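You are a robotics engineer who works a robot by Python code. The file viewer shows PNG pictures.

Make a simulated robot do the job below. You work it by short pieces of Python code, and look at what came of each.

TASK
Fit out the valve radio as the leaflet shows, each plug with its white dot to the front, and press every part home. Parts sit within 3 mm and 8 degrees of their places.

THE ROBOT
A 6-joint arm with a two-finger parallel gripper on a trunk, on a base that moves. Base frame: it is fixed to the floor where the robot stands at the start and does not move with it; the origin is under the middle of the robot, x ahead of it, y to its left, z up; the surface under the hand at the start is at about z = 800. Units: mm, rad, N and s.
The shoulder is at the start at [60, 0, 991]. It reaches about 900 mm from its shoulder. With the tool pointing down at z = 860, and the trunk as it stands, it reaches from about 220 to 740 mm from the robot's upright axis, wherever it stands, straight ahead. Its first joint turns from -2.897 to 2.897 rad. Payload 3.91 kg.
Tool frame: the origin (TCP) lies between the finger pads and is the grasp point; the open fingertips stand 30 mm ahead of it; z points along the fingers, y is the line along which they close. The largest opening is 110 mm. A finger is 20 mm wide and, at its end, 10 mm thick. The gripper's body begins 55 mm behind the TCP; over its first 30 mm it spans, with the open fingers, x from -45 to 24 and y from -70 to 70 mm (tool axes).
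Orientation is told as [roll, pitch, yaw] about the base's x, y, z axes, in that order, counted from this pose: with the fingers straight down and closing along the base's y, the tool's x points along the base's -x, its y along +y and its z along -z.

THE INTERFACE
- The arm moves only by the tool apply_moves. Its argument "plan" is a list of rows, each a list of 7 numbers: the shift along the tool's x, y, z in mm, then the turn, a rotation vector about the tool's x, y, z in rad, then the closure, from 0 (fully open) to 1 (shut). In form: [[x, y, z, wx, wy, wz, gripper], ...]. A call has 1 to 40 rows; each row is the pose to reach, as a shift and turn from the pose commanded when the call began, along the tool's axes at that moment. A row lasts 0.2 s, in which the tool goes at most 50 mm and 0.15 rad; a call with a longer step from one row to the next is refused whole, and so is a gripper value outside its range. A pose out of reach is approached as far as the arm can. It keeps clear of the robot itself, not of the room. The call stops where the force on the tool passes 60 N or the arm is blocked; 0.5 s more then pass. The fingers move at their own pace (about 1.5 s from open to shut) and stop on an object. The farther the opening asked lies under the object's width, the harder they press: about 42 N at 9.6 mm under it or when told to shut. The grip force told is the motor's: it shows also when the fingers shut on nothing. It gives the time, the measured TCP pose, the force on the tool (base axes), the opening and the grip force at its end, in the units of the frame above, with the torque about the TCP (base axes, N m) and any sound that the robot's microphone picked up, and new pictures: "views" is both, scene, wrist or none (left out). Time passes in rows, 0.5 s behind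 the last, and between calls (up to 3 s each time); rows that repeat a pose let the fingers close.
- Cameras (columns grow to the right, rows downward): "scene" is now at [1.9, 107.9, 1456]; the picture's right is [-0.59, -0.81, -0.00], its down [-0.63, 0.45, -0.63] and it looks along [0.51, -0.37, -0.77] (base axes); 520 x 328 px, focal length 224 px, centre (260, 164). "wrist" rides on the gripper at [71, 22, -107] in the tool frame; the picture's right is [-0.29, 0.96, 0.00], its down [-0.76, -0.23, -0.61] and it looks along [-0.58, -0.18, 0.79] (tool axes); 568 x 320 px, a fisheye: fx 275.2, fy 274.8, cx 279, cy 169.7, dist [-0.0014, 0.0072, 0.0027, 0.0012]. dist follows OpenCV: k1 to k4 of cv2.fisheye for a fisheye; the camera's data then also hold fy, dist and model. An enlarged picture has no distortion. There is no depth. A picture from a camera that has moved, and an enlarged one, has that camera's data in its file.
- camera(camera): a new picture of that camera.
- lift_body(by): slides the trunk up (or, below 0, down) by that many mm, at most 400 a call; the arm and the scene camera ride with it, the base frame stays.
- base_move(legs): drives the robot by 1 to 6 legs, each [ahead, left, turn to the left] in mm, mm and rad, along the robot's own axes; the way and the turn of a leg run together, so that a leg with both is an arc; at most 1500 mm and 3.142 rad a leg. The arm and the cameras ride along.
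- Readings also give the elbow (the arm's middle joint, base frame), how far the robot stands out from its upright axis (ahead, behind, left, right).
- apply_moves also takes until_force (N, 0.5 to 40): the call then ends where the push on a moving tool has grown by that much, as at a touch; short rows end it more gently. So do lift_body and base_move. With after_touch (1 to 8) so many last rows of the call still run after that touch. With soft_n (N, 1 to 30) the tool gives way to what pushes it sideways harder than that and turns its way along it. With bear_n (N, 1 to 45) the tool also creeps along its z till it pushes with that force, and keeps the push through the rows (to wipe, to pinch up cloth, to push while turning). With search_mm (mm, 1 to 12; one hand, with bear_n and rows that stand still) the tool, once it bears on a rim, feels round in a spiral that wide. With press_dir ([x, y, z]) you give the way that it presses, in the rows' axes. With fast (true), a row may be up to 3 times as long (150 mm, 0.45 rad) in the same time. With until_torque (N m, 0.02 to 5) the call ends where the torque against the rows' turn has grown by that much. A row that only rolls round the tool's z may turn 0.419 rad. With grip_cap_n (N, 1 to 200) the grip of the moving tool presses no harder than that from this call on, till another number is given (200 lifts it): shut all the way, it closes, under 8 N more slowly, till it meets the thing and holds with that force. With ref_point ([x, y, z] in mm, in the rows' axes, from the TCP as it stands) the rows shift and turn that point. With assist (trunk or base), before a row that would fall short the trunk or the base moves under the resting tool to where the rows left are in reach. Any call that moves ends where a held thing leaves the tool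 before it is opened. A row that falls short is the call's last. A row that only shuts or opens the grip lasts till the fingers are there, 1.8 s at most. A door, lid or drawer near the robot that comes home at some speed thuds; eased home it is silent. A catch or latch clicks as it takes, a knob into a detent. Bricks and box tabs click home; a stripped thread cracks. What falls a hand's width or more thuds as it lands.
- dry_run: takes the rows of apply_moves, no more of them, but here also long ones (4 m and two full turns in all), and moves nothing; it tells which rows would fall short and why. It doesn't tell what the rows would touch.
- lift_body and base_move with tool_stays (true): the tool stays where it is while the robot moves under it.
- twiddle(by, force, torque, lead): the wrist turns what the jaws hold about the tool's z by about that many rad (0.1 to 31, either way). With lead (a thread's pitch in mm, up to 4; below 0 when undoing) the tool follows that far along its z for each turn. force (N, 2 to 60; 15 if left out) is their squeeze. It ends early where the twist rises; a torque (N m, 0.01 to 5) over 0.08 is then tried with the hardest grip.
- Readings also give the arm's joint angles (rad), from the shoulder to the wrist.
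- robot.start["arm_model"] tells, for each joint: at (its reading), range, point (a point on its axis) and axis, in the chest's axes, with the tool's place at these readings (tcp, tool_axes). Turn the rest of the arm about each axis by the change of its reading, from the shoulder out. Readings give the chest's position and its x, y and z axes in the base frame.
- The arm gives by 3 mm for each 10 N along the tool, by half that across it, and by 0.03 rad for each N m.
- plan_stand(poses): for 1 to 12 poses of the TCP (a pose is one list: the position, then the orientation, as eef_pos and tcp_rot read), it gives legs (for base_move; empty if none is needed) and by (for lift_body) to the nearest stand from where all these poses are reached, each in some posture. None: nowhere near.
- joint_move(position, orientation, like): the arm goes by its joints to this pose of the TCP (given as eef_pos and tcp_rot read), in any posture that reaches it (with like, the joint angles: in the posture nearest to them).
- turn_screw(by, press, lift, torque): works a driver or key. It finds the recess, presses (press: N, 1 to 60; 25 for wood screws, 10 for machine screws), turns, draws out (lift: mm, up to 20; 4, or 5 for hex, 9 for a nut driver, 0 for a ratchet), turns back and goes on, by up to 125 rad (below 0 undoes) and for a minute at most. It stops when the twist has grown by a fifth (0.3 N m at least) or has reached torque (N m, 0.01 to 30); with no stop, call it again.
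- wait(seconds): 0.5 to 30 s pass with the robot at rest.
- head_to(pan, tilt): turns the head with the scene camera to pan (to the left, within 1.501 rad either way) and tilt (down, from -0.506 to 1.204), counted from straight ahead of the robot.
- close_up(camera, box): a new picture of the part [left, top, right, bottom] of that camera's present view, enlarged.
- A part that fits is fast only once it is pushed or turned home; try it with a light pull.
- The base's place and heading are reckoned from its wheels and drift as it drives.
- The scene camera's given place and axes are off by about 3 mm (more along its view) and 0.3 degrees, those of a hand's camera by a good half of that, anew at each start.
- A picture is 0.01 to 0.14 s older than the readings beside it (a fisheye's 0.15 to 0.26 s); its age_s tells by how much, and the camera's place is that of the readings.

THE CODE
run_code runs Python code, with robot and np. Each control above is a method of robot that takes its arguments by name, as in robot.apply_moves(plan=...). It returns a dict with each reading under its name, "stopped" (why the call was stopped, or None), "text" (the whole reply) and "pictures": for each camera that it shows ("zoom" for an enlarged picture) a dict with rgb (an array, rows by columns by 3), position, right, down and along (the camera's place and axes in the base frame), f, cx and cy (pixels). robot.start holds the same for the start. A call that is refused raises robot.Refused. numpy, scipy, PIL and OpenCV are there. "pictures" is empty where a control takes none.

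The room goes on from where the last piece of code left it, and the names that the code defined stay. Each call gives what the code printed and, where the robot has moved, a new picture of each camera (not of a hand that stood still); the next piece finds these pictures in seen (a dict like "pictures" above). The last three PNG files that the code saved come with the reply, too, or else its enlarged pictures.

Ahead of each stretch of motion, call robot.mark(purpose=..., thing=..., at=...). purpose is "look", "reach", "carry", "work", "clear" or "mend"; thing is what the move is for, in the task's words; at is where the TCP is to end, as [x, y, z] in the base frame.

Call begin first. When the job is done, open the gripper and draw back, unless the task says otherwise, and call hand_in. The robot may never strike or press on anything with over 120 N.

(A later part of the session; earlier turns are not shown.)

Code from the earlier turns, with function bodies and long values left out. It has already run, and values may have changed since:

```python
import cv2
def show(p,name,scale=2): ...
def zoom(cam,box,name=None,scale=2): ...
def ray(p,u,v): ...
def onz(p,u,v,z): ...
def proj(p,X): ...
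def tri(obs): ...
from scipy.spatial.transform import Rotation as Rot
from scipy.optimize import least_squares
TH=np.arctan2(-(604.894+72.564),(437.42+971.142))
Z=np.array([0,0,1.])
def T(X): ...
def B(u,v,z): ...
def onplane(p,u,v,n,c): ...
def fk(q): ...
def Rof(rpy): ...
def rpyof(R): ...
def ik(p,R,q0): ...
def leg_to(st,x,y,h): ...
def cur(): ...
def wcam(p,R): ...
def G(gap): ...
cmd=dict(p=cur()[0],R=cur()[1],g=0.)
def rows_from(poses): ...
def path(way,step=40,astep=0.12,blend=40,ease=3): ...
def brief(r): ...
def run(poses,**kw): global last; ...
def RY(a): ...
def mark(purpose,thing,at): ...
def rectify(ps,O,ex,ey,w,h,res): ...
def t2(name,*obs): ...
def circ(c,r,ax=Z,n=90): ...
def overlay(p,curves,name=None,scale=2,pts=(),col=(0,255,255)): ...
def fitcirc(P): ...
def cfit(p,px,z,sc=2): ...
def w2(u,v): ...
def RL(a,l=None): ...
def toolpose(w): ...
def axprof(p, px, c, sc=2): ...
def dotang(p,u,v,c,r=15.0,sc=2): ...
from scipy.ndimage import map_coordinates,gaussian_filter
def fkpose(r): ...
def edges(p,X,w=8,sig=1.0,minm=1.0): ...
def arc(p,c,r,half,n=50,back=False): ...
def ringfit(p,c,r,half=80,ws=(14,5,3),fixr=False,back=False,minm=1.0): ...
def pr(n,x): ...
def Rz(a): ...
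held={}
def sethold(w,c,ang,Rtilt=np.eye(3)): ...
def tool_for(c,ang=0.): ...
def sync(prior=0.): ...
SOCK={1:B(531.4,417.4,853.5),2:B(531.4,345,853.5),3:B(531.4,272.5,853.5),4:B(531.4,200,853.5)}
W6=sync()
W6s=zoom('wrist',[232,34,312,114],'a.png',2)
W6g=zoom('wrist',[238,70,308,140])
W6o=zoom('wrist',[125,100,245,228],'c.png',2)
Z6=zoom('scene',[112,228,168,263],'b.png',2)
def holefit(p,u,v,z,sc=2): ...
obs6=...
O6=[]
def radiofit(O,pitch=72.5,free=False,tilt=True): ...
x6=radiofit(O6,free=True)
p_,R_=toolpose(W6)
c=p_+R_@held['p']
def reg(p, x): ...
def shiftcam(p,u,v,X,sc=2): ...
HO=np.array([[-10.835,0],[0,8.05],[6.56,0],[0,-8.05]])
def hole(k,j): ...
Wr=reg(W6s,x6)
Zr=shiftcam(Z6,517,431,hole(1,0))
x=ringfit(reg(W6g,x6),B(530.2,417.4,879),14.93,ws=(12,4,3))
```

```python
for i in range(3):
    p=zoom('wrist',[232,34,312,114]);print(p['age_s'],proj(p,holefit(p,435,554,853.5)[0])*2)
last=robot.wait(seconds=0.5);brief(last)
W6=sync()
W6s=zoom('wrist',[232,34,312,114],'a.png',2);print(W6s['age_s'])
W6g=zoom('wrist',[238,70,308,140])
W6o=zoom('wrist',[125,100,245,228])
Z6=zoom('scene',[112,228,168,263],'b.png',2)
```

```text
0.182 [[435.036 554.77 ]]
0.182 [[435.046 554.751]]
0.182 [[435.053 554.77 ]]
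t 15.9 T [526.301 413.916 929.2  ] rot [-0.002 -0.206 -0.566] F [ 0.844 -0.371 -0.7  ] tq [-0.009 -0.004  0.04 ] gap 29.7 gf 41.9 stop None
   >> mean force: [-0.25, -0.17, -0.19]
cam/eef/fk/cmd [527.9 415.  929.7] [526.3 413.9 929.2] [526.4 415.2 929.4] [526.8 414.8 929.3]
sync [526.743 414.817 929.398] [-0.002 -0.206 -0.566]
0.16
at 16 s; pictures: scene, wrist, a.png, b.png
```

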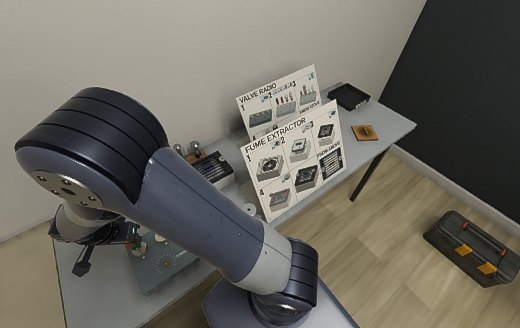

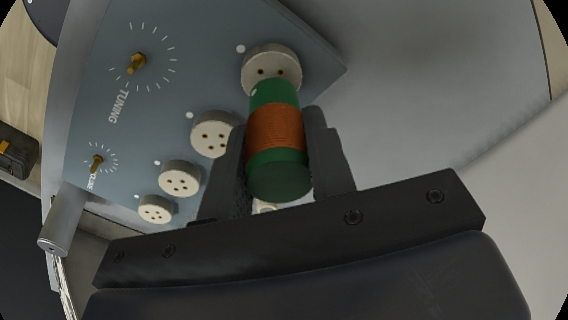

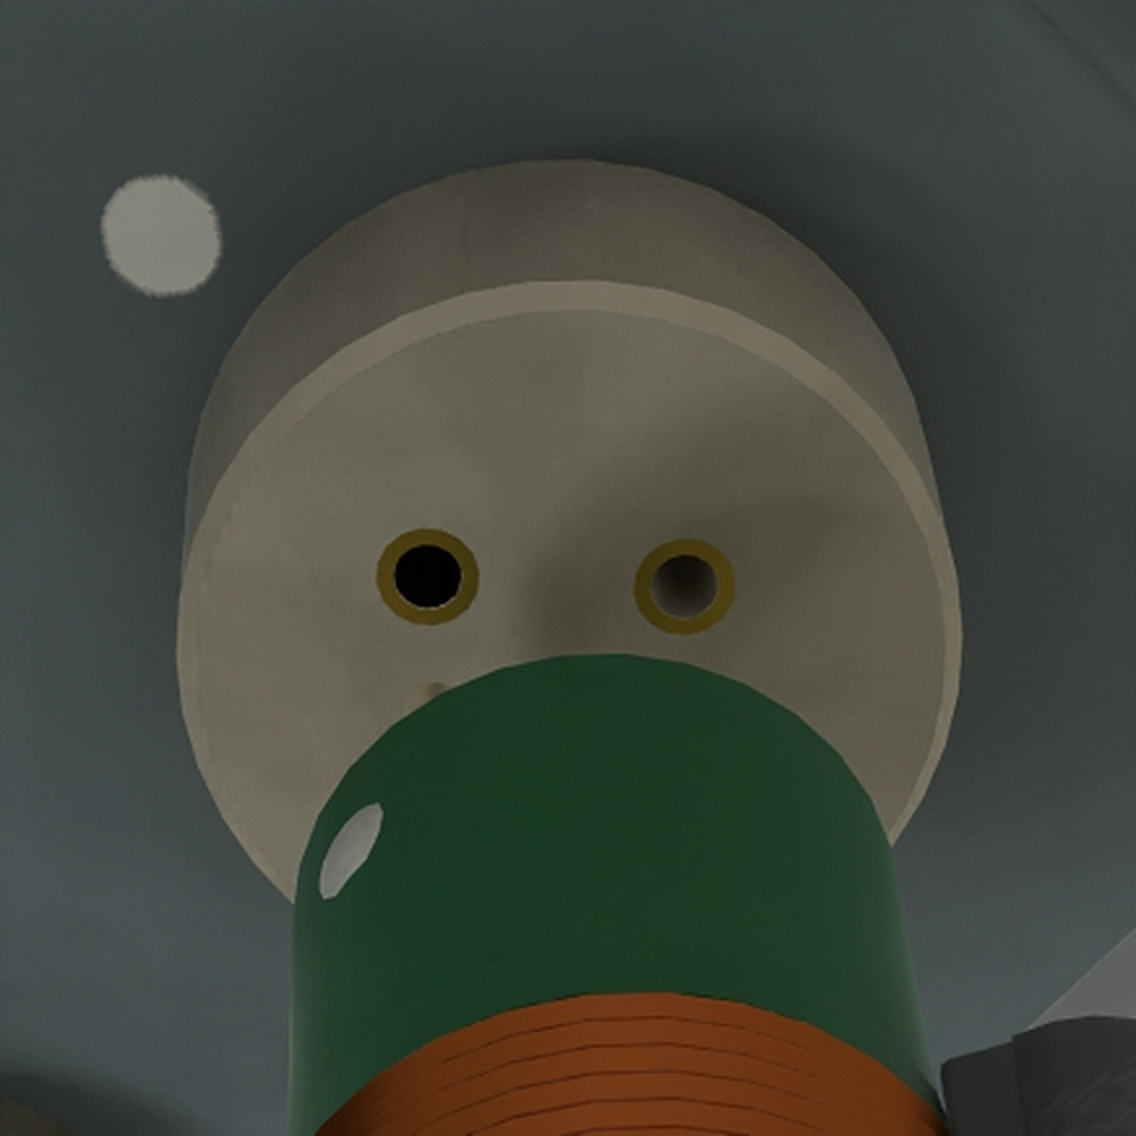

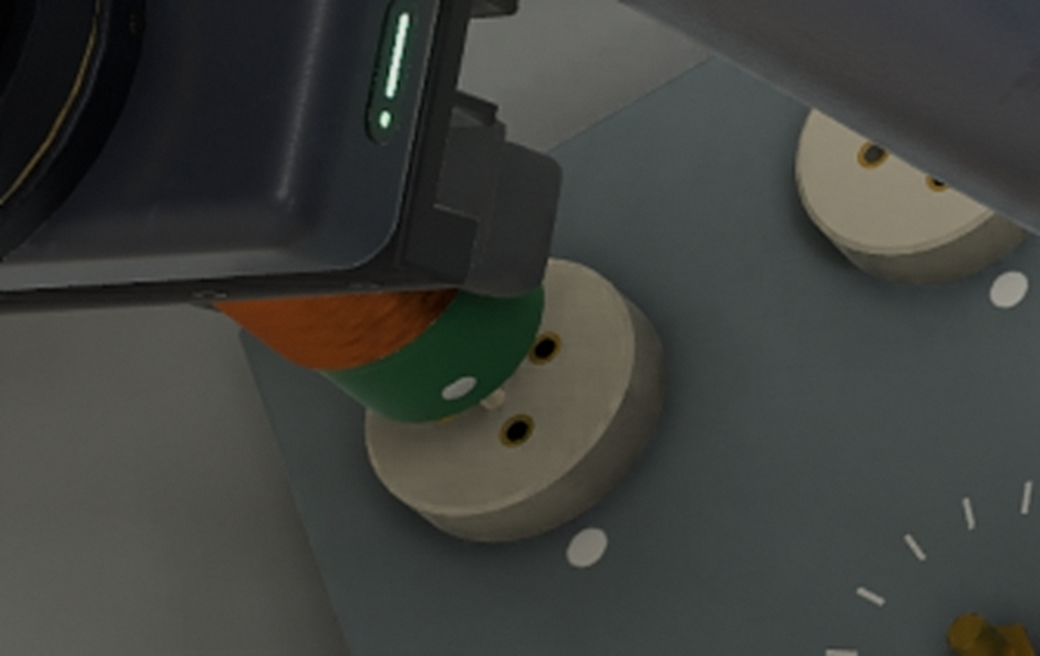

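```python
def findholes(p,x=None):
    """brass rings -> ellipse centres, matched to the nearest model hole"""
    hsv=cv2.cvtColor(cv2.GaussianBlur(p['rgb'],(0,0),.7),cv2.COLOR_RGB2HSV)
    m=((hsv[...,0]>17)&(hsv[...,0]<32)&(hsv[...,1]>105)&(hsv[...,2]>30)).astype(np.uint8)
    cs,hi=cv2.findContours(m,cv2.RETR_EXTERNAL,cv2.CHAIN_APPROX_NONE);O=[]
    for c in cs:
        if len(c)<20: continue
        P=np.array([onz(p,u+.5,v+.5,853.5) for u,v in c[:,0]]);cc,r,sd=fitcirc(P)
        if not(2.1<r<3.0 and sd<.22): continue
        X=np.r_[cc,853.5];ds={(k,j):np.linalg.norm(hole(k,j)+OFF-X) for k in SOCK for j in range(4)};kj=min(ds,key=ds.get)
        if ds[kj]>5: continue
        h=holefit(p,*proj(p,X)[0],853.5,1)
        if abs(h[1]-2.65)<.2 and h[2]<.08: O.append((*kj,p,*proj(p,h[0])[0]))
    return O
OFF=B(-1,-2,0)
O6=findholes(W6s)+findholes(W6o);print([o[:2] for o in O6])
x6=radiofit(O6)
Wr=reg(W6s,x6);Zr=shiftcam(Z6,517,430.5,hole(1,0))
t2('dot',(Zr,458.5,388),(Wr,351,850));t2('pin',(Zr,493,399),(Wr,435,712))
def plugfit(p,c,r0=14.93,half=80,ws=(14,5,3)):
    x=ringfit(p,c,r0,half=half,ws=ws);o=p['position'];c=o+(x[0]-o)*r0/x[1];print('plug',T(c),'raw r %.2f res %.2f n %d'%x[1:]);return c
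p_,R_=toolpose(reg(W6,x6));c=p_+R_@held['p'];print('plug pred',T(c),'axis',T((R_@held['R'])[:,2]),'ang',np.degrees(Rot.from_matrix(R_@held['R']).as_euler('xyz')[2]-TH))
c=plugfit(reg(W6g,x6),c)
print([dotang(Wr,351,850,c,14.93+k) for k in (.2,.4,.6)])
pins=[circ(c+B(*HO[j],-L),1.6) for j in range(4) for L in (12,14)]
overlay(Zr,[circ(c,15),circ(c+Z*29.3,16.2),circ(SOCK[1],21.3)]+pins,'a.png',3);overlay(Wr,[circ(c,15),circ(SOCK[1],21.3)]+pins,'b.png',2);
```

```text
[(1, 1), (1, 0), (3, 3), (3, 2), (3, 1), (3, 0), (2, 3), (2, 2), (2, 1), (2, 0)]
radio [529.774 413.836 854.851] rot(u,v,z) [-0.0026, -0.0034, 0.0053] [-10.7    8.1    6.55] rms mrad 0.05
dot [516.525 416.331 881.811] [0.02, 0.02]
pin [521.628 416.449 864.446] [0.05, 0.05]
plug pred [530.858 417.373 876.34 ] axis [-0.002  0.001  1.   ] ang -0.10296449487411774
plug [530.935 417.263 876.113] raw r 14.91 res 0.01 n 50
[(np.float64(-0.11555036746284761), np.float64(883.6868611162087)), (np.float64(-1.115454989859498), np.float64(884.2136258784112)), (np.float64(-2.068169009288436), np.float64(884.7288014417339))]
at 16 s; pictures: a.png, b.png
```

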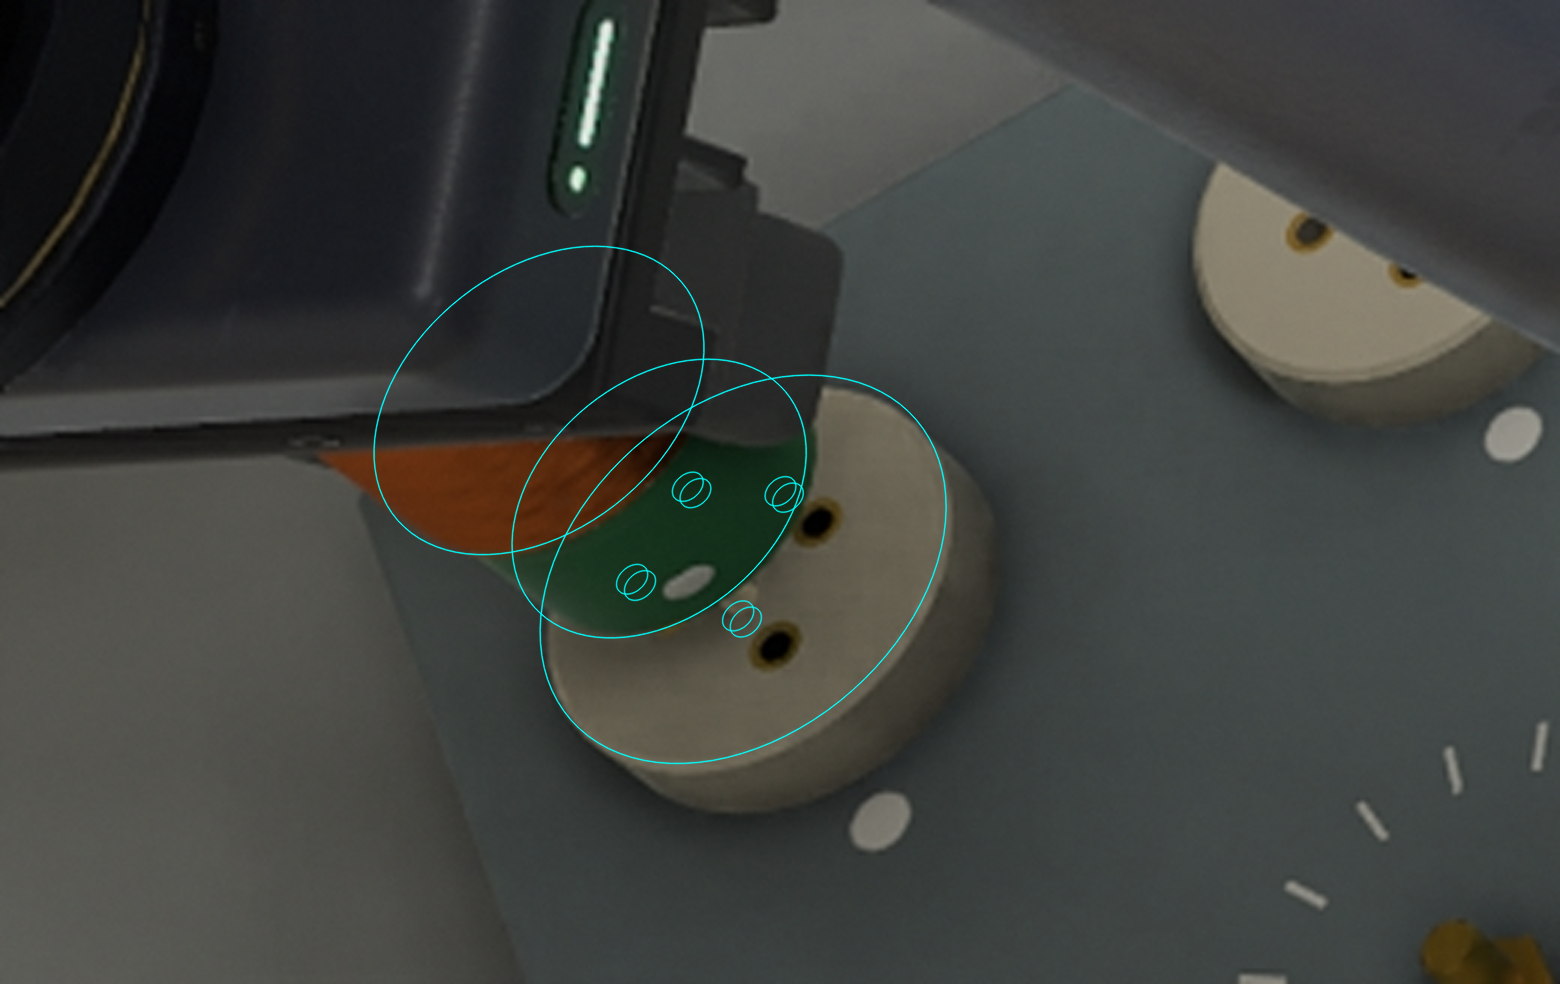

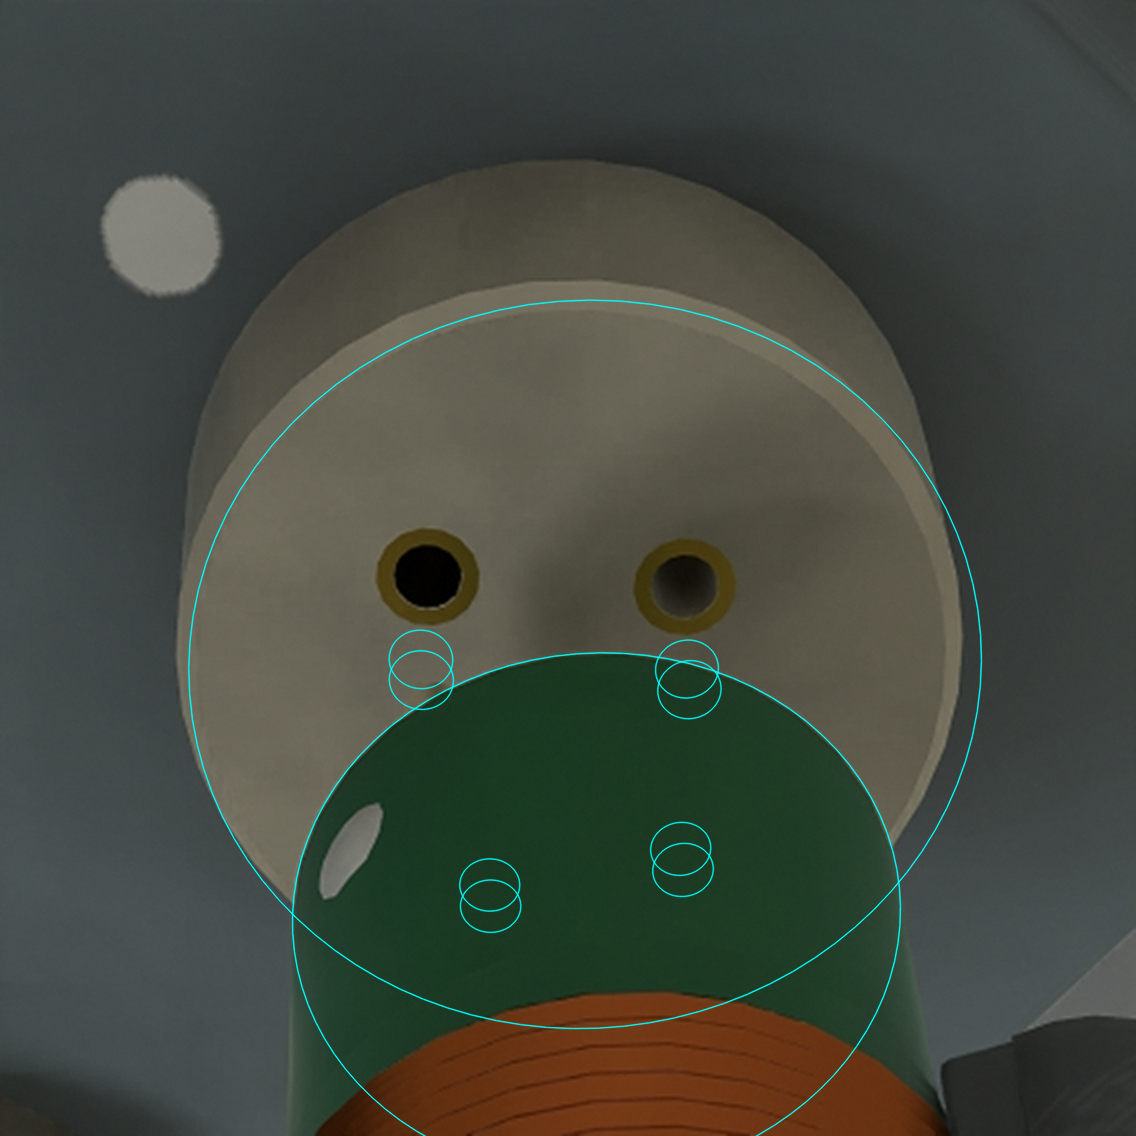

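```python
CEN=B(-1.07,0,0)
pr('sock top',ringfit(Wr,SOCK[1]+CEN,20.3,half=100,ws=(4,3,3),minm=.3))
o=Wr['position']
for r0 in (14.93,15.05,15.12,15.2):
    cc=o+(c-o)*r0/14.93;x=ringfit(Zr,cc,r0,half=(-70,75),ws=(4,3),fixr=True);print(r0,T(cc-SOCK[1]-CEN),T(x[0]-cc),x[2])
def rel(d,dz=0.,ang=0.): return cmd['p']+B(*d)
p0,Rg=cmd['p'].copy(),cmd['R'].copy()
pl=[(p0+B(-.9,.7,-3),Rg,1.),(p0+B(-1.3,1.0,-6),Rg,1.),(p0+B(-1.3,1.0,-6.8),Rg,1.),(p0+B(-1.3,1.0,-7),Rg,1.)]
mark('carry','green coil plug',p0+B(-1.3,1,-21))
r=run(pl)
W7=sync(4)
W7s=zoom('wrist',[232,44,312,124],'a.png',2);W7g=zoom('wrist',[238,70,308,140]);W7o=zoom('wrist',[120,103,240,231])
O7=findholes(W7s)+findholes(W7o);print([o[:2] for o in O7]);x7=radiofit(O7)
p_,R_=toolpose(reg(W7,x7));c=plugfit(reg(W7g,x7),p_+R_@held['p'],15.12);print('off',T(c-SOCK[1]-CEN))
Z7=zoom('scene',[112,228,168,263],'b.png',2)
```

```text
sock top [530.331 417.434 853.5  ] r 20.10 res 0.02 n 50
14.93 [ 0.605 -0.137 22.613] [-0.352 -1.074  0.   ] 0.04662876375379099
15.05 [ 1.134 -0.69  21.464] [-0.076 -0.221  0.   ] 0.03696298163401757
15.12 [ 1.442 -1.013 20.795] [0.094 0.276 0.   ] 0.041290046274500725
15.2 [ 1.794 -1.382 20.029] [0.276 0.859 0.   ] 0.041950840620639696
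t 17.0 T [526.831 419.275 922.5  ] rot [-0.003 -0.206 -0.564] F [ 0.938 -0.104 -0.6  ] tq [ 0.004 -0.009 -0.02 ] gap 29.7 gf 42.0 stop None
   >> joints allow a turn about the tool's z of: [1.396, -4.538]
cam/eef/fk/cmd [526.6 419.5 923.2] [526.8 419.3 922.5] [526.2 419.1 922.7] [525.4 415.8 922.4]
sync [525.942 417.533 922.579] [-0.002 -0.206 -0.565]
[(3, 3), (3, 2), (3, 1), (3, 0), (2, 3), (2, 1), (2, 0)]
radio [529.214 414.606 855.276] rot(u,v,z) [-0.0039, -0.001, 0.0056] [-10.7    8.1    6.55] rms mrad 0.03
plug [530.946 419.959 867.359] raw r 14.90 res 0.02 n 50
off [ 0.616  2.559 13.859]
at 17 s; pictures: scene, wrist, a.png, b.png
```

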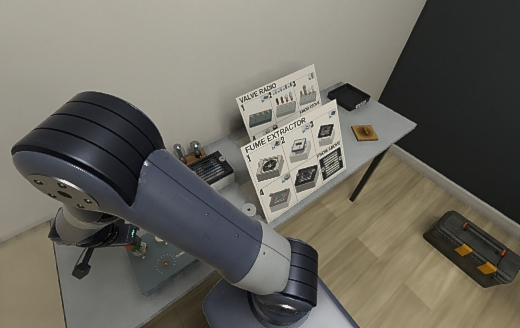

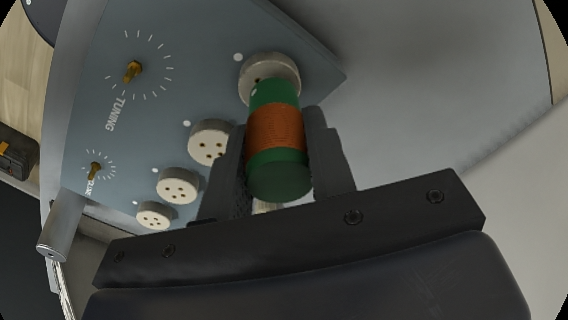

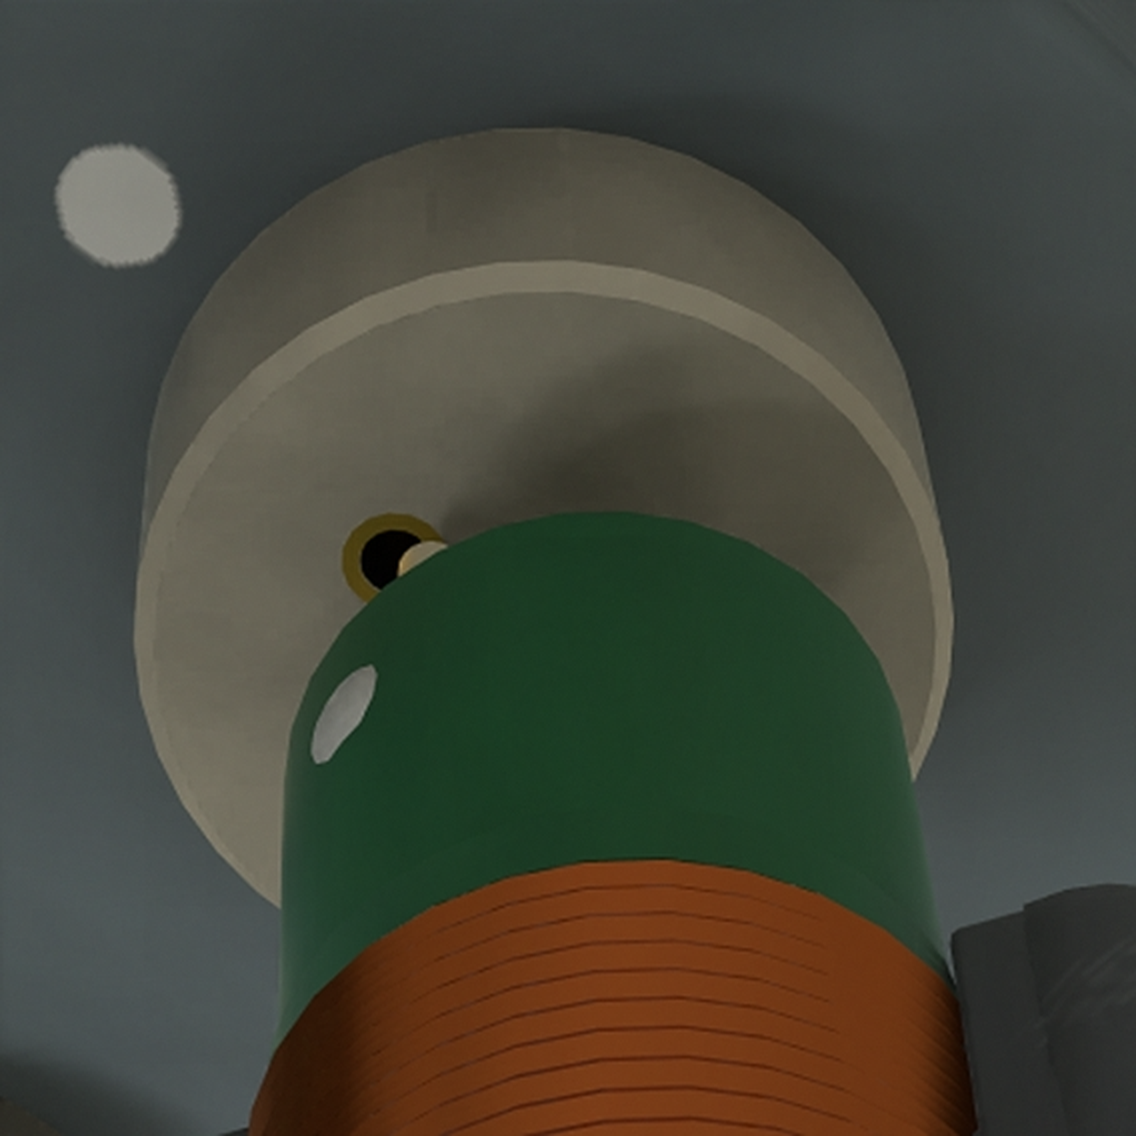

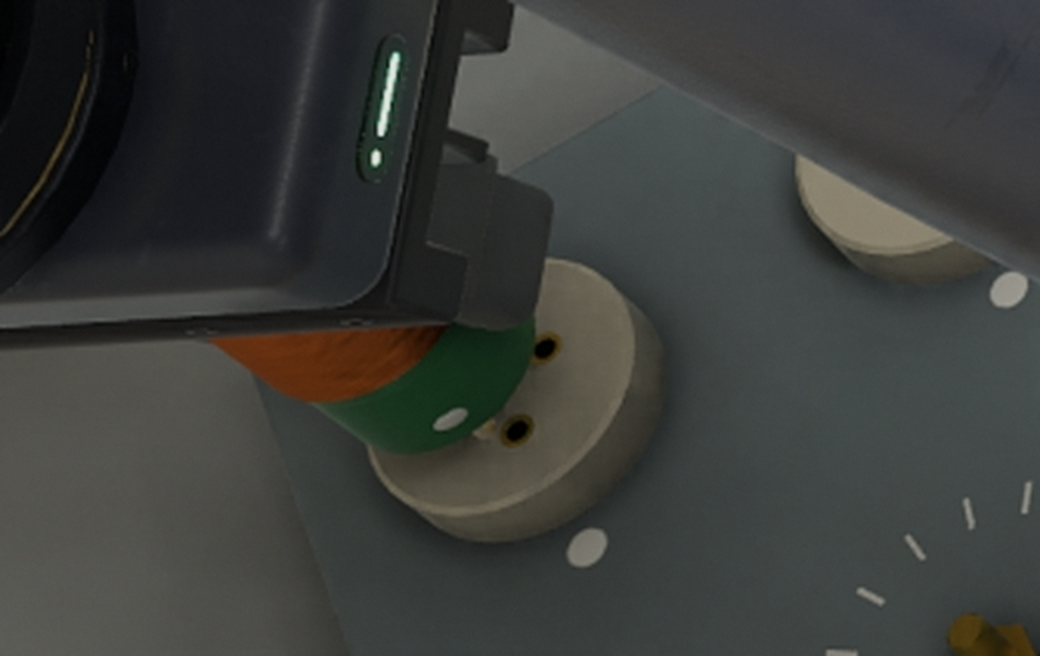

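```python
print(r['joint angles'],r['chest position'],r['chest axes'][0])
R0P=15.09
def measure(k,boxs,boxg,boxo,half=80,save=True):
    global Wm,xm,Wms,Wmg
    Wm=sync(4)
    Wms=zoom('wrist',boxs,'a.png' if save else None,1.5);Wmg=zoom('wrist',boxg)
    O=findholes(Wms)
    for b in boxo: O+=findholes(zoom('wrist',b))
    print([o[:2] for o in O]);xm=radiofit(O)
    p_,R_=toolpose(reg(Wm,xm));c=plugfit(reg(Wmg,xm),p_+R_@held['p'],R0P,half=half);off=T(c-SOCK[k]-CEN)
    print('OFF',off,'axis',T((R_@held['R'])[:,2]),'ang',np.degrees(Rot.from_matrix(R_@held['R']).as_euler('xyz')[2]-TH))
    return off
p0,Rg=cmd['p'].copy(),cmd['R'].copy()
pl=[(p0+B(-.4,-2,-.3),Rg,1.),(p0+B(-.5,-2.7,-.6),Rg,1.),(p0+B(-.5,-2.7,-.8),Rg,1.)]
r=run(pl)
print(r['joint angles'],r['chest position'],r['chest axes'][0])
off=measure(1,[232,44,312,124],[238,70,308,140],[[120,103,240,231]])
```

```text
[-0.759, 0.717, 0.0, 1.648, -0.295, 0.747, 1.527] [168.8, 85.0, 1090.4] [0.8961, -0.4438, -0.0006]
t 17.7 T [525.261 416.079 921.5  ] rot [-0.002 -0.205 -0.567] F [-0.321 -0.487 -0.2  ] tq [-0.036  0.005 -0.03 ] gap 29.7 gf 41.7 stop None
   >> joints allow a turn about the tool's z of: [1.396, -4.538]
[-0.756, 0.716, 0.0, 1.656, -0.297, 0.74, 1.527] [168.8, 84.9, 1090.4] [0.8961, -0.4438, -0.0005]
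cam/eef/fk/cmd [527.7 415.8 921.7] [525.3 416.1 921.5] [525.5 416.6 921.4] [525.4 414.8 921.8]
sync [525.705 415.556 921.646] [-0.002 -0.206 -0.565]
[(2, 3), (2, 1), (2, 0)]
radio [530.357 412.976 854.554] rot(u,v,z) [-0.0062, -0.0002, 0.0034] [-10.7    8.1    6.55] rms mrad 0.00
plug [530.682 417.98  866.78 ] raw r 14.89 res 0.01 n 50
OFF [ 0.352  0.58  13.28 ] axis [-0.003 -0.     1.   ] ang 0.02358030742198391
at 18 s; pictures: scene, wrist, a.png
```

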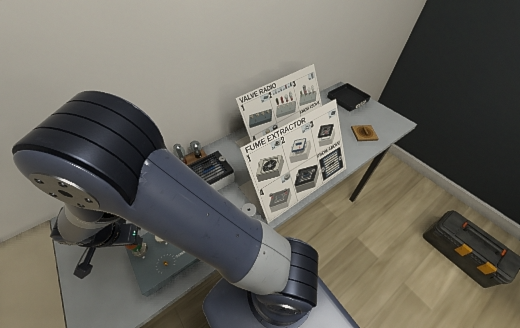

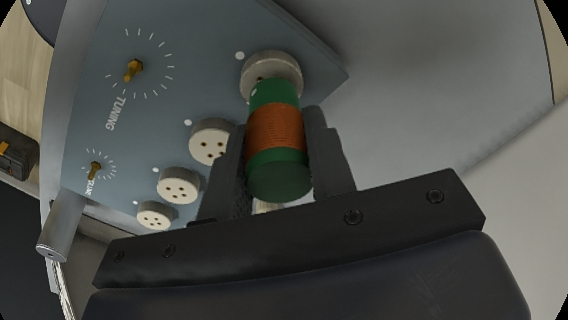

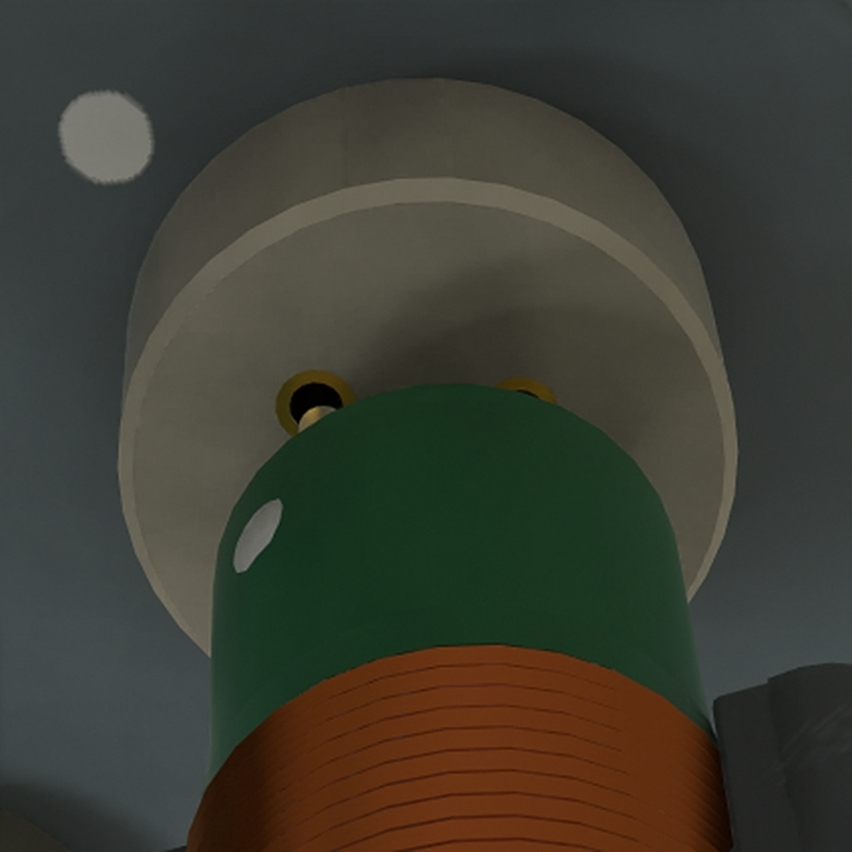

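```python
def sockfit(p,c,half=95,r0=20.10):
    x=ringfit(p,c,r0,half=half,ws=(5,3,3),minm=.3);o=p['position'];cc=o+(x[0]-o)*r0/x[1];print('sock',T(cc),'raw r %.2f res %.2f n %d'%x[1:]);return cc
s=sockfit(reg(Wms,xm),SOCK[1]+CEN);print(off-T(s-SOCK[1]-CEN))
s=sockfit(reg(W7s,x7),SOCK[1]+CEN)
Z8=zoom('scene',[112,228,168,263],'b.png',2)
```

```text
sock [530.169 417.652 853.946] raw r 20.16 res 0.01 n 50
[ 0.513  0.329 12.834]
sock [530.33  417.642 853.685] raw r 20.12 res 0.02 n 50
at 18 s; pictures: b.png
```

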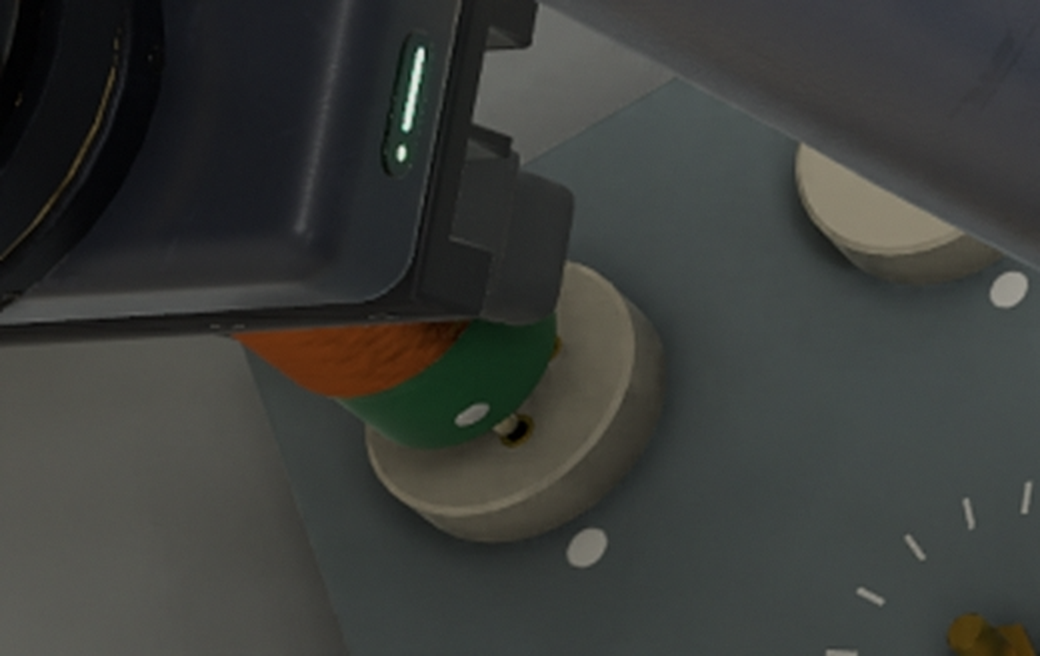

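```python
p0,Rg=cmd['p'].copy(),cmd['R'].copy();ZSEAT=p0[2]-13
mark('work','green coil plug',p0+B(-.5,-.4,-13))
pl=[(p0+B(-.5,-.4,-d),Rg,1.) for d in (1,2.5,4,6,8,10,12,14,16,18)]
r=run(pl,until_force=12)
def measure2(k,boxs,boxg,half=80,shalf=95):
    global Wm,Wms,Wmg
    Wm=robot.camera(camera='wrist')['pictures']['wrist']
    Wms=zoom('wrist',boxs,'a.png',1.5);Wmg=zoom('wrist',boxg)
    p_,R_=toolpose(Wm);c0=p_+R_@held['p'];c=plugfit(Wmg,c0,R0P,half=half);print('slip',T(c-c0))
    return c
print('z above seat',fkpose(last)[0][2]-ZSEAT)
off=measure(1,[228,52,314,138],[238,70,308,140],[[115,108,235,236]])
s=sockfit(reg(Wms,xm),SOCK[1]+CEN);print(off-T(s-SOCK[1]-CEN))
```

```text
t 19.8 T [525.485 416.076 914.2  ] rot [-0.001 -0.2   -0.575] F [ 0.934 -0.327 -2.5  ] tq [-0.067  0.001 -0.27 ] gap 29.7 gf 42.3 stop stopped in row 8: the force on the tool changed by as much as was asked; the commanded pose now lies on the row's line, as far along as the tool got
   >> joints allow a turn about the tool's z of: [1.396, -4.538]
   >> stopped in row 8: the force on the tool changed by as much as was asked; the commanded pose now lies on the row's line, as far along as the tool got
z above seat 5.248537817533588
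cam/eef/fk/cmd [526.  414.6 915.4] [525.5 416.1 914.2] [525.  414.9 913.9] [525.5 416.1 914.2]
sync [525.426 415.607 914.278] [-0.001 -0.201 -0.575]
[]
numpy/_core/_methods.py:222: RuntimeWarning: Degrees of freedom <= 0 for slice
  ret = _var(a, axis=axis, dtype=dtype, out=out, ddof=ddof,
numpy/_core/_methods.py:180: RuntimeWarning: invalid value encountered in divide
  arrmean = um.true_divide(arrmean, div, out=arrmean,
numpy/_core/_methods.py:214: RuntimeWarning: invalid value encountered in scalar divide
  ret = ret.dtype.type(ret / rcount)
radio [531.4 417.4 853.5] rot(u,v,z) [0.0, 0.0, 0.0] [-10.7    8.1    6.55] rms mrad nan
plug [528.18  412.444 861.006] raw r 14.84 res 0.02 n 50
OFF [-2.15  -4.956  7.506] axis [-0.003  0.001  1.   ] ang -0.33779413873468483
sock [529.847 417.832 854.952] raw r 20.29 res 0.11 n 33
[-1.667 -5.388  6.054]
at 20 s; pictures: scene, wrist, a.png
```

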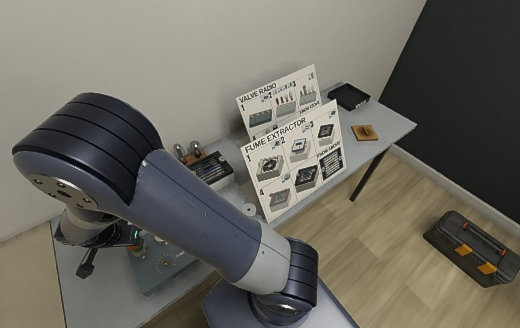

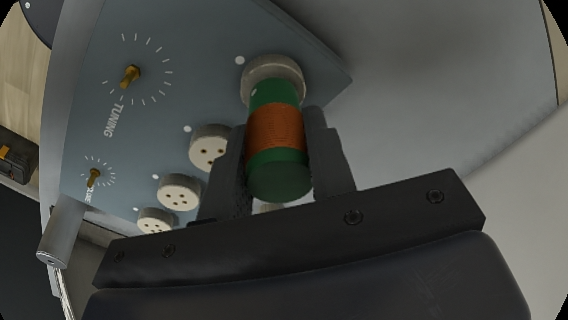

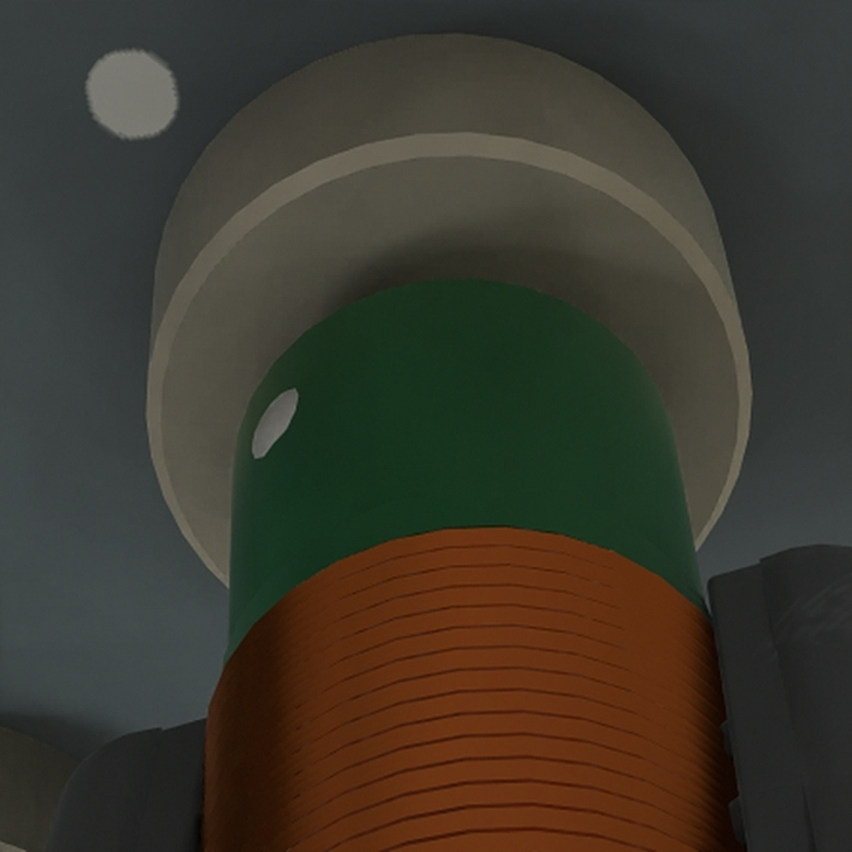

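```python
def sockfit2(p,c,half=90,r0=20.10):
    # coarse search on the two rim edges, then fine fit
    im=gaussian_filter(p['rgb'].astype(float).mean(2),1.2);gy,gx=np.gradient(im);gm=np.sqrt(np.hypot(gx,gy));best=(-1,None)
    base=np.vstack([arc(p,c,20.1,half,40),arc(p,c-Z*1.0,21.1,half,40),arc(p,c-Z*15,21.1,min(half,70),30)])
    d=c-p['position'];d/=np.linalg.norm(d)
    for dz in (-3,-1.5,0,1.5,3):
      for du in np.arange(-5,5.01,.25):
        for dv in np.arange(-5,5.01,.25):
            e=B(du,dv,0)+d*dz;uv=proj(p,base+e);s=map_coordinates(gm,[uv[:,1]-.5,uv[:,0]-.5],order=1).mean()
            if s>best[0]: best=(s,e)
    return sockfit(p,c+best[1],half,r0)
def relmeas(h,boxs,boxg,half=80,shalf=90,save='a.png'):
    global Wm,Wms,Wmg
    Wm=robot.camera(camera='wrist')['pictures']['wrist']
    Wms=zoom('wrist',boxs);Wmg=zoom('wrist',boxg)
    p_,R_=toolpose(Wm);c0=p_+R_@held['p'];c=plugfit(Wmg,c0,R0P,half=half);print('in hand',R_.T@(c-p_))
    s=sockfit2(Wms,c-Z*h,shalf);off=T(c-s);print('OFF',off)
    if save: overlay(Wms,[circ(c,R0P),circ(s,20.1),circ(s,R0P)],save,1.5)
    return off
off=relmeas(5,[228,52,314,138],[238,70,308,140],save=None)
p0=cmd['p'].copy();Rg=cmd['R'].copy();Rn=Rz(-.007)@Rg
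pl=[(p0+B(0,0,-d),Rn,1.) for d in np.arange(2,19,1.5)]
r=run(pl,until_force=32)
print('z above seat',fkpose(last)[0][2]-ZSEAT)
off=relmeas(1,[228,52,318,142],[238,70,308,140])
```

```text
plug [528.166 412.467 861.045] raw r 14.84 res 0.02 n 50
in hand [ 8.061 -0.728 53.873]
sock [527.874 412.756 855.604] raw r 20.04 res 0.02 n 50
OFF [ 0.292 -0.289  5.441]
t 23.1 T [526.025 416.336 908.6  ] rot [-0.005 -0.203 -0.58 ] F [-0.355 -2.723  1.1  ] tq [-0.071  0.032 -0.21 ] gap 29.7 gf 42.1 stop stopped in row 12: the force on the tool changed by as much as was asked; the commanded pose now lies on the row's line, as far along as the tool got
   >> joints allow a turn about the tool's z of: [1.396, -4.538]
   >> heard: snap
   >> stopped in row 12: the force on the tool changed by as much as was asked; the commanded pose now lies on the row's line, as far along as the tool got
z above seat -0.7805872599572012
plug [528.388 414.136 853.937] raw r 14.84 res 0.03 n 50
in hand [ 8.039 -0.699 53.858]
sock [528.006 414.451 854.913] raw r 20.03 res 0.02 n 50
OFF [ 0.382 -0.315 -0.976]
at 23 s; pictures: scene, wrist, a.png
```

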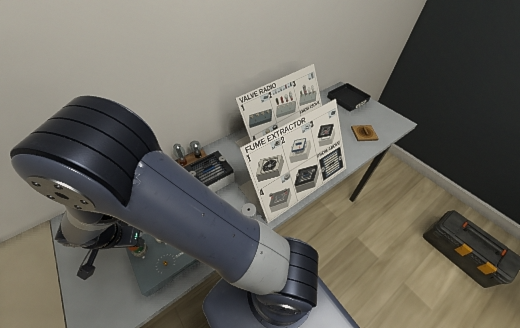

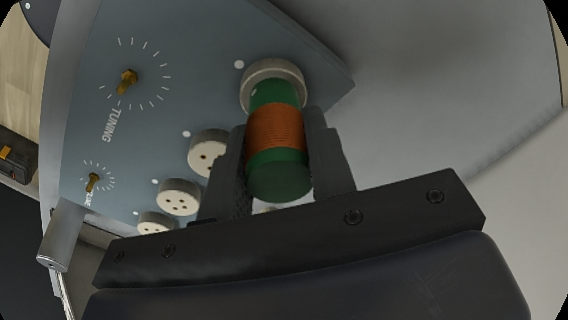

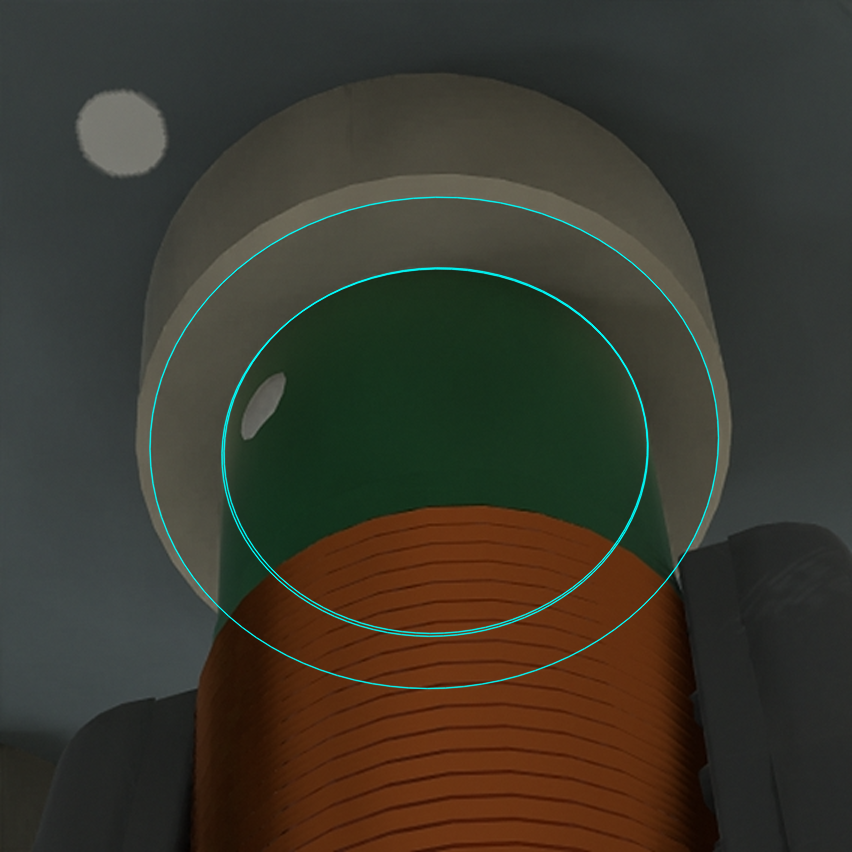

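```python
R0P=15.0
def pull(thing,f=4.,g=1.):
    sync();p0=cmd['p'].copy();Rg=cmd['R'].copy();z0=fkpose(last)[0][2]
    mark('work',thing,p0)
    r=run([(p0+Z*d,Rg,g) for d in (.7,1.4,2.1,2.8,3.5)],until_force=f)
    print('rose',fkpose(last)[0][2]-z0);return r
r=pull('green coil plug')
off=relmeas(0,[228,52,318,142],[238,70,308,140],save=None)
```

```text
cam/eef/fk/cmd [526.3 416.5 908.3] [526.  416.3 908.6] [524.9 416.3 907.9] [526.  416.3 908.6]
sync [525.558 416.355 908.159] [-0.005 -0.203 -0.58 ]
t 24.5 T [525.978 416.202 908.6  ] rot [-0.003 -0.203 -0.58 ] F [-1.643 -2.122 -1.6  ] tq [-0.08   0.028 -0.2  ] gap 29.7 gf 42.3 stop stopped in row 4: the force on the tool changed by as much as was asked; the commanded pose now lies on the row's line, as far along as the tool got
   >> joints allow a turn about the tool's z of: [1.396, -4.538]
   >> stopped in row 4: the force on the tool changed by as much as was asked; the commanded pose now lies on the row's line, as far along as the tool got
rose -0.28793962113570615
plug [527.904 414.578 854.885] raw r 14.85 res 0.03 n 50
in hand [ 8.437 -0.544 52.857]
sock [527.956 414.441 854.898] raw r 19.93 res 0.02 n 50
OFF [-0.052  0.137 -0.013]
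at 25 s; pictures: scene, wrist, 104_zoom.png, 105_zoom.png
```

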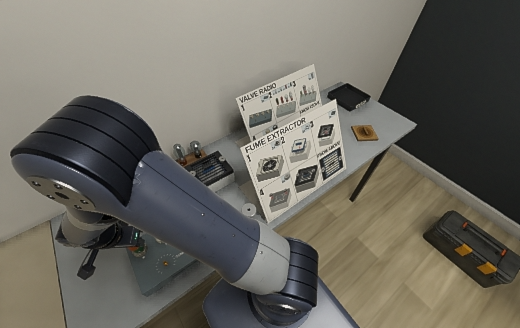

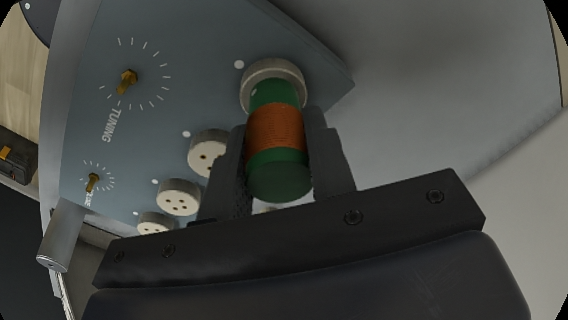

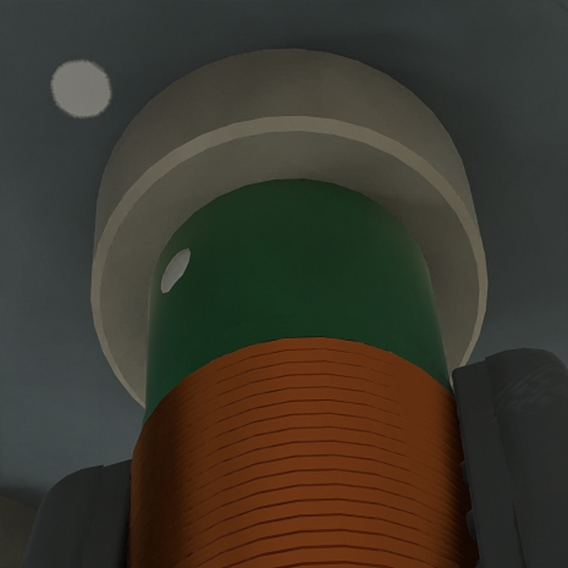

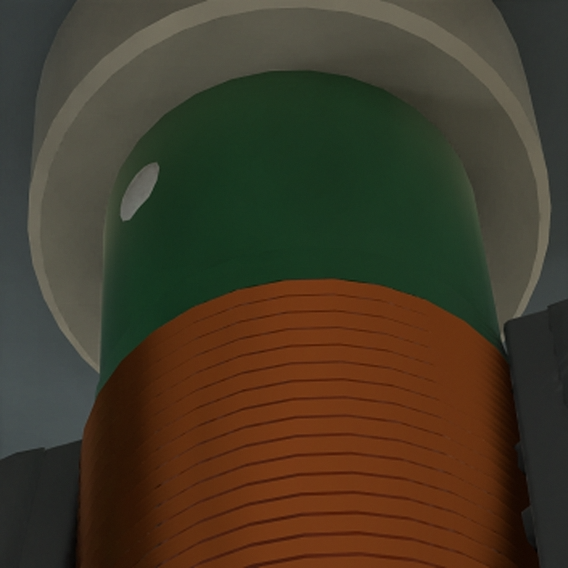

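```python
def release(thing,gap,up):
    sync();p0=cmd['p'].copy();Rg=cmd['R'].copy()
    mark('clear',thing,p0+Z*up)
    cmd['g']=G(gap)
    return run([(p0,Rg,G(gap))]+path([(p0+Z*up,Rg,G(gap))],step=35))
r=release('green coil plug',50,62)
if not r['stopped']:
    sync(4)
    tgt=B(798.5,293.3,870);Rr=RL(-.08)
    mark('reach','red valve',tgt)
    pl=path([(B(790,293.3,1000),Rr,G(50)),(B(798.5,293.3,930),Rr,G(50)),(tgt+Z*4,Rr,G(50))],blend=60,ease=4)+[(tgt+Z*1,Rr,G(50)),(tgt,Rr,G(50))]
    r=run(pl)
    W9=sync()
    W9g=zoom('wrist',[238,70,308,140]);c=plugfit(W9g,B(800.4,293.3,818),15.,ws=(30,8,3));p_,R_=toolpose(W9);print('plug rel',T(c-p_))
    W9a=zoom('wrist',[205,70,345,210],'a.png',1.5)
```

```text
cam/eef/fk/cmd [526.2 416.4 908.4] [526.  416.2 908.6] [525.2 415.5 907.6] [526.  416.2 908.6]
sync [525.635 415.894 908.028] [-0.004 -0.203 -0.581]
t 27.0 T [526.142 415.171 970.6  ] rot [ 0.003 -0.204 -0.573] F [-0.054 -0.581 -0.2  ] tq [0.014 0.018 0.03 ] gap 49.8 gf 0.0 stop None
   >> joints allow a turn about the tool's z of: [1.396, -4.363]
cam/eef/fk/cmd [524.3 416.5 970. ] [526.1 415.2 970.6] [525.2 416.  969.4] [525.6 415.9 970. ]
sync [525.428 415.918 969.935] [-0.    -0.203 -0.577]
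t 31.3 T [798.933 293.039 870.5  ] rot [ 0.004 -0.195 -0.08 ] F [-0.083  0.404  0.5  ] tq [-0.026  0.032 -0.05 ] gap 49.8 gf 0.0 stop None
   >> joints allow a turn about the tool's z of: [2.618, -3.316]
cam/eef/fk/cmd [800.6 292.7 870.1] [798.9 293.  870.5] [800.5 292.8 868.5] [798.5 293.3 870. ]
sync [800.113 292.857 869.422] [ 0.004 -0.196 -0.08 ]
plug [800.646 293.004 815.934] raw r 14.79 res 0.02 n 48
plug rel [  0.076   0.299 -54.163]
at 31 s; pictures: scene, wrist, a.png
```

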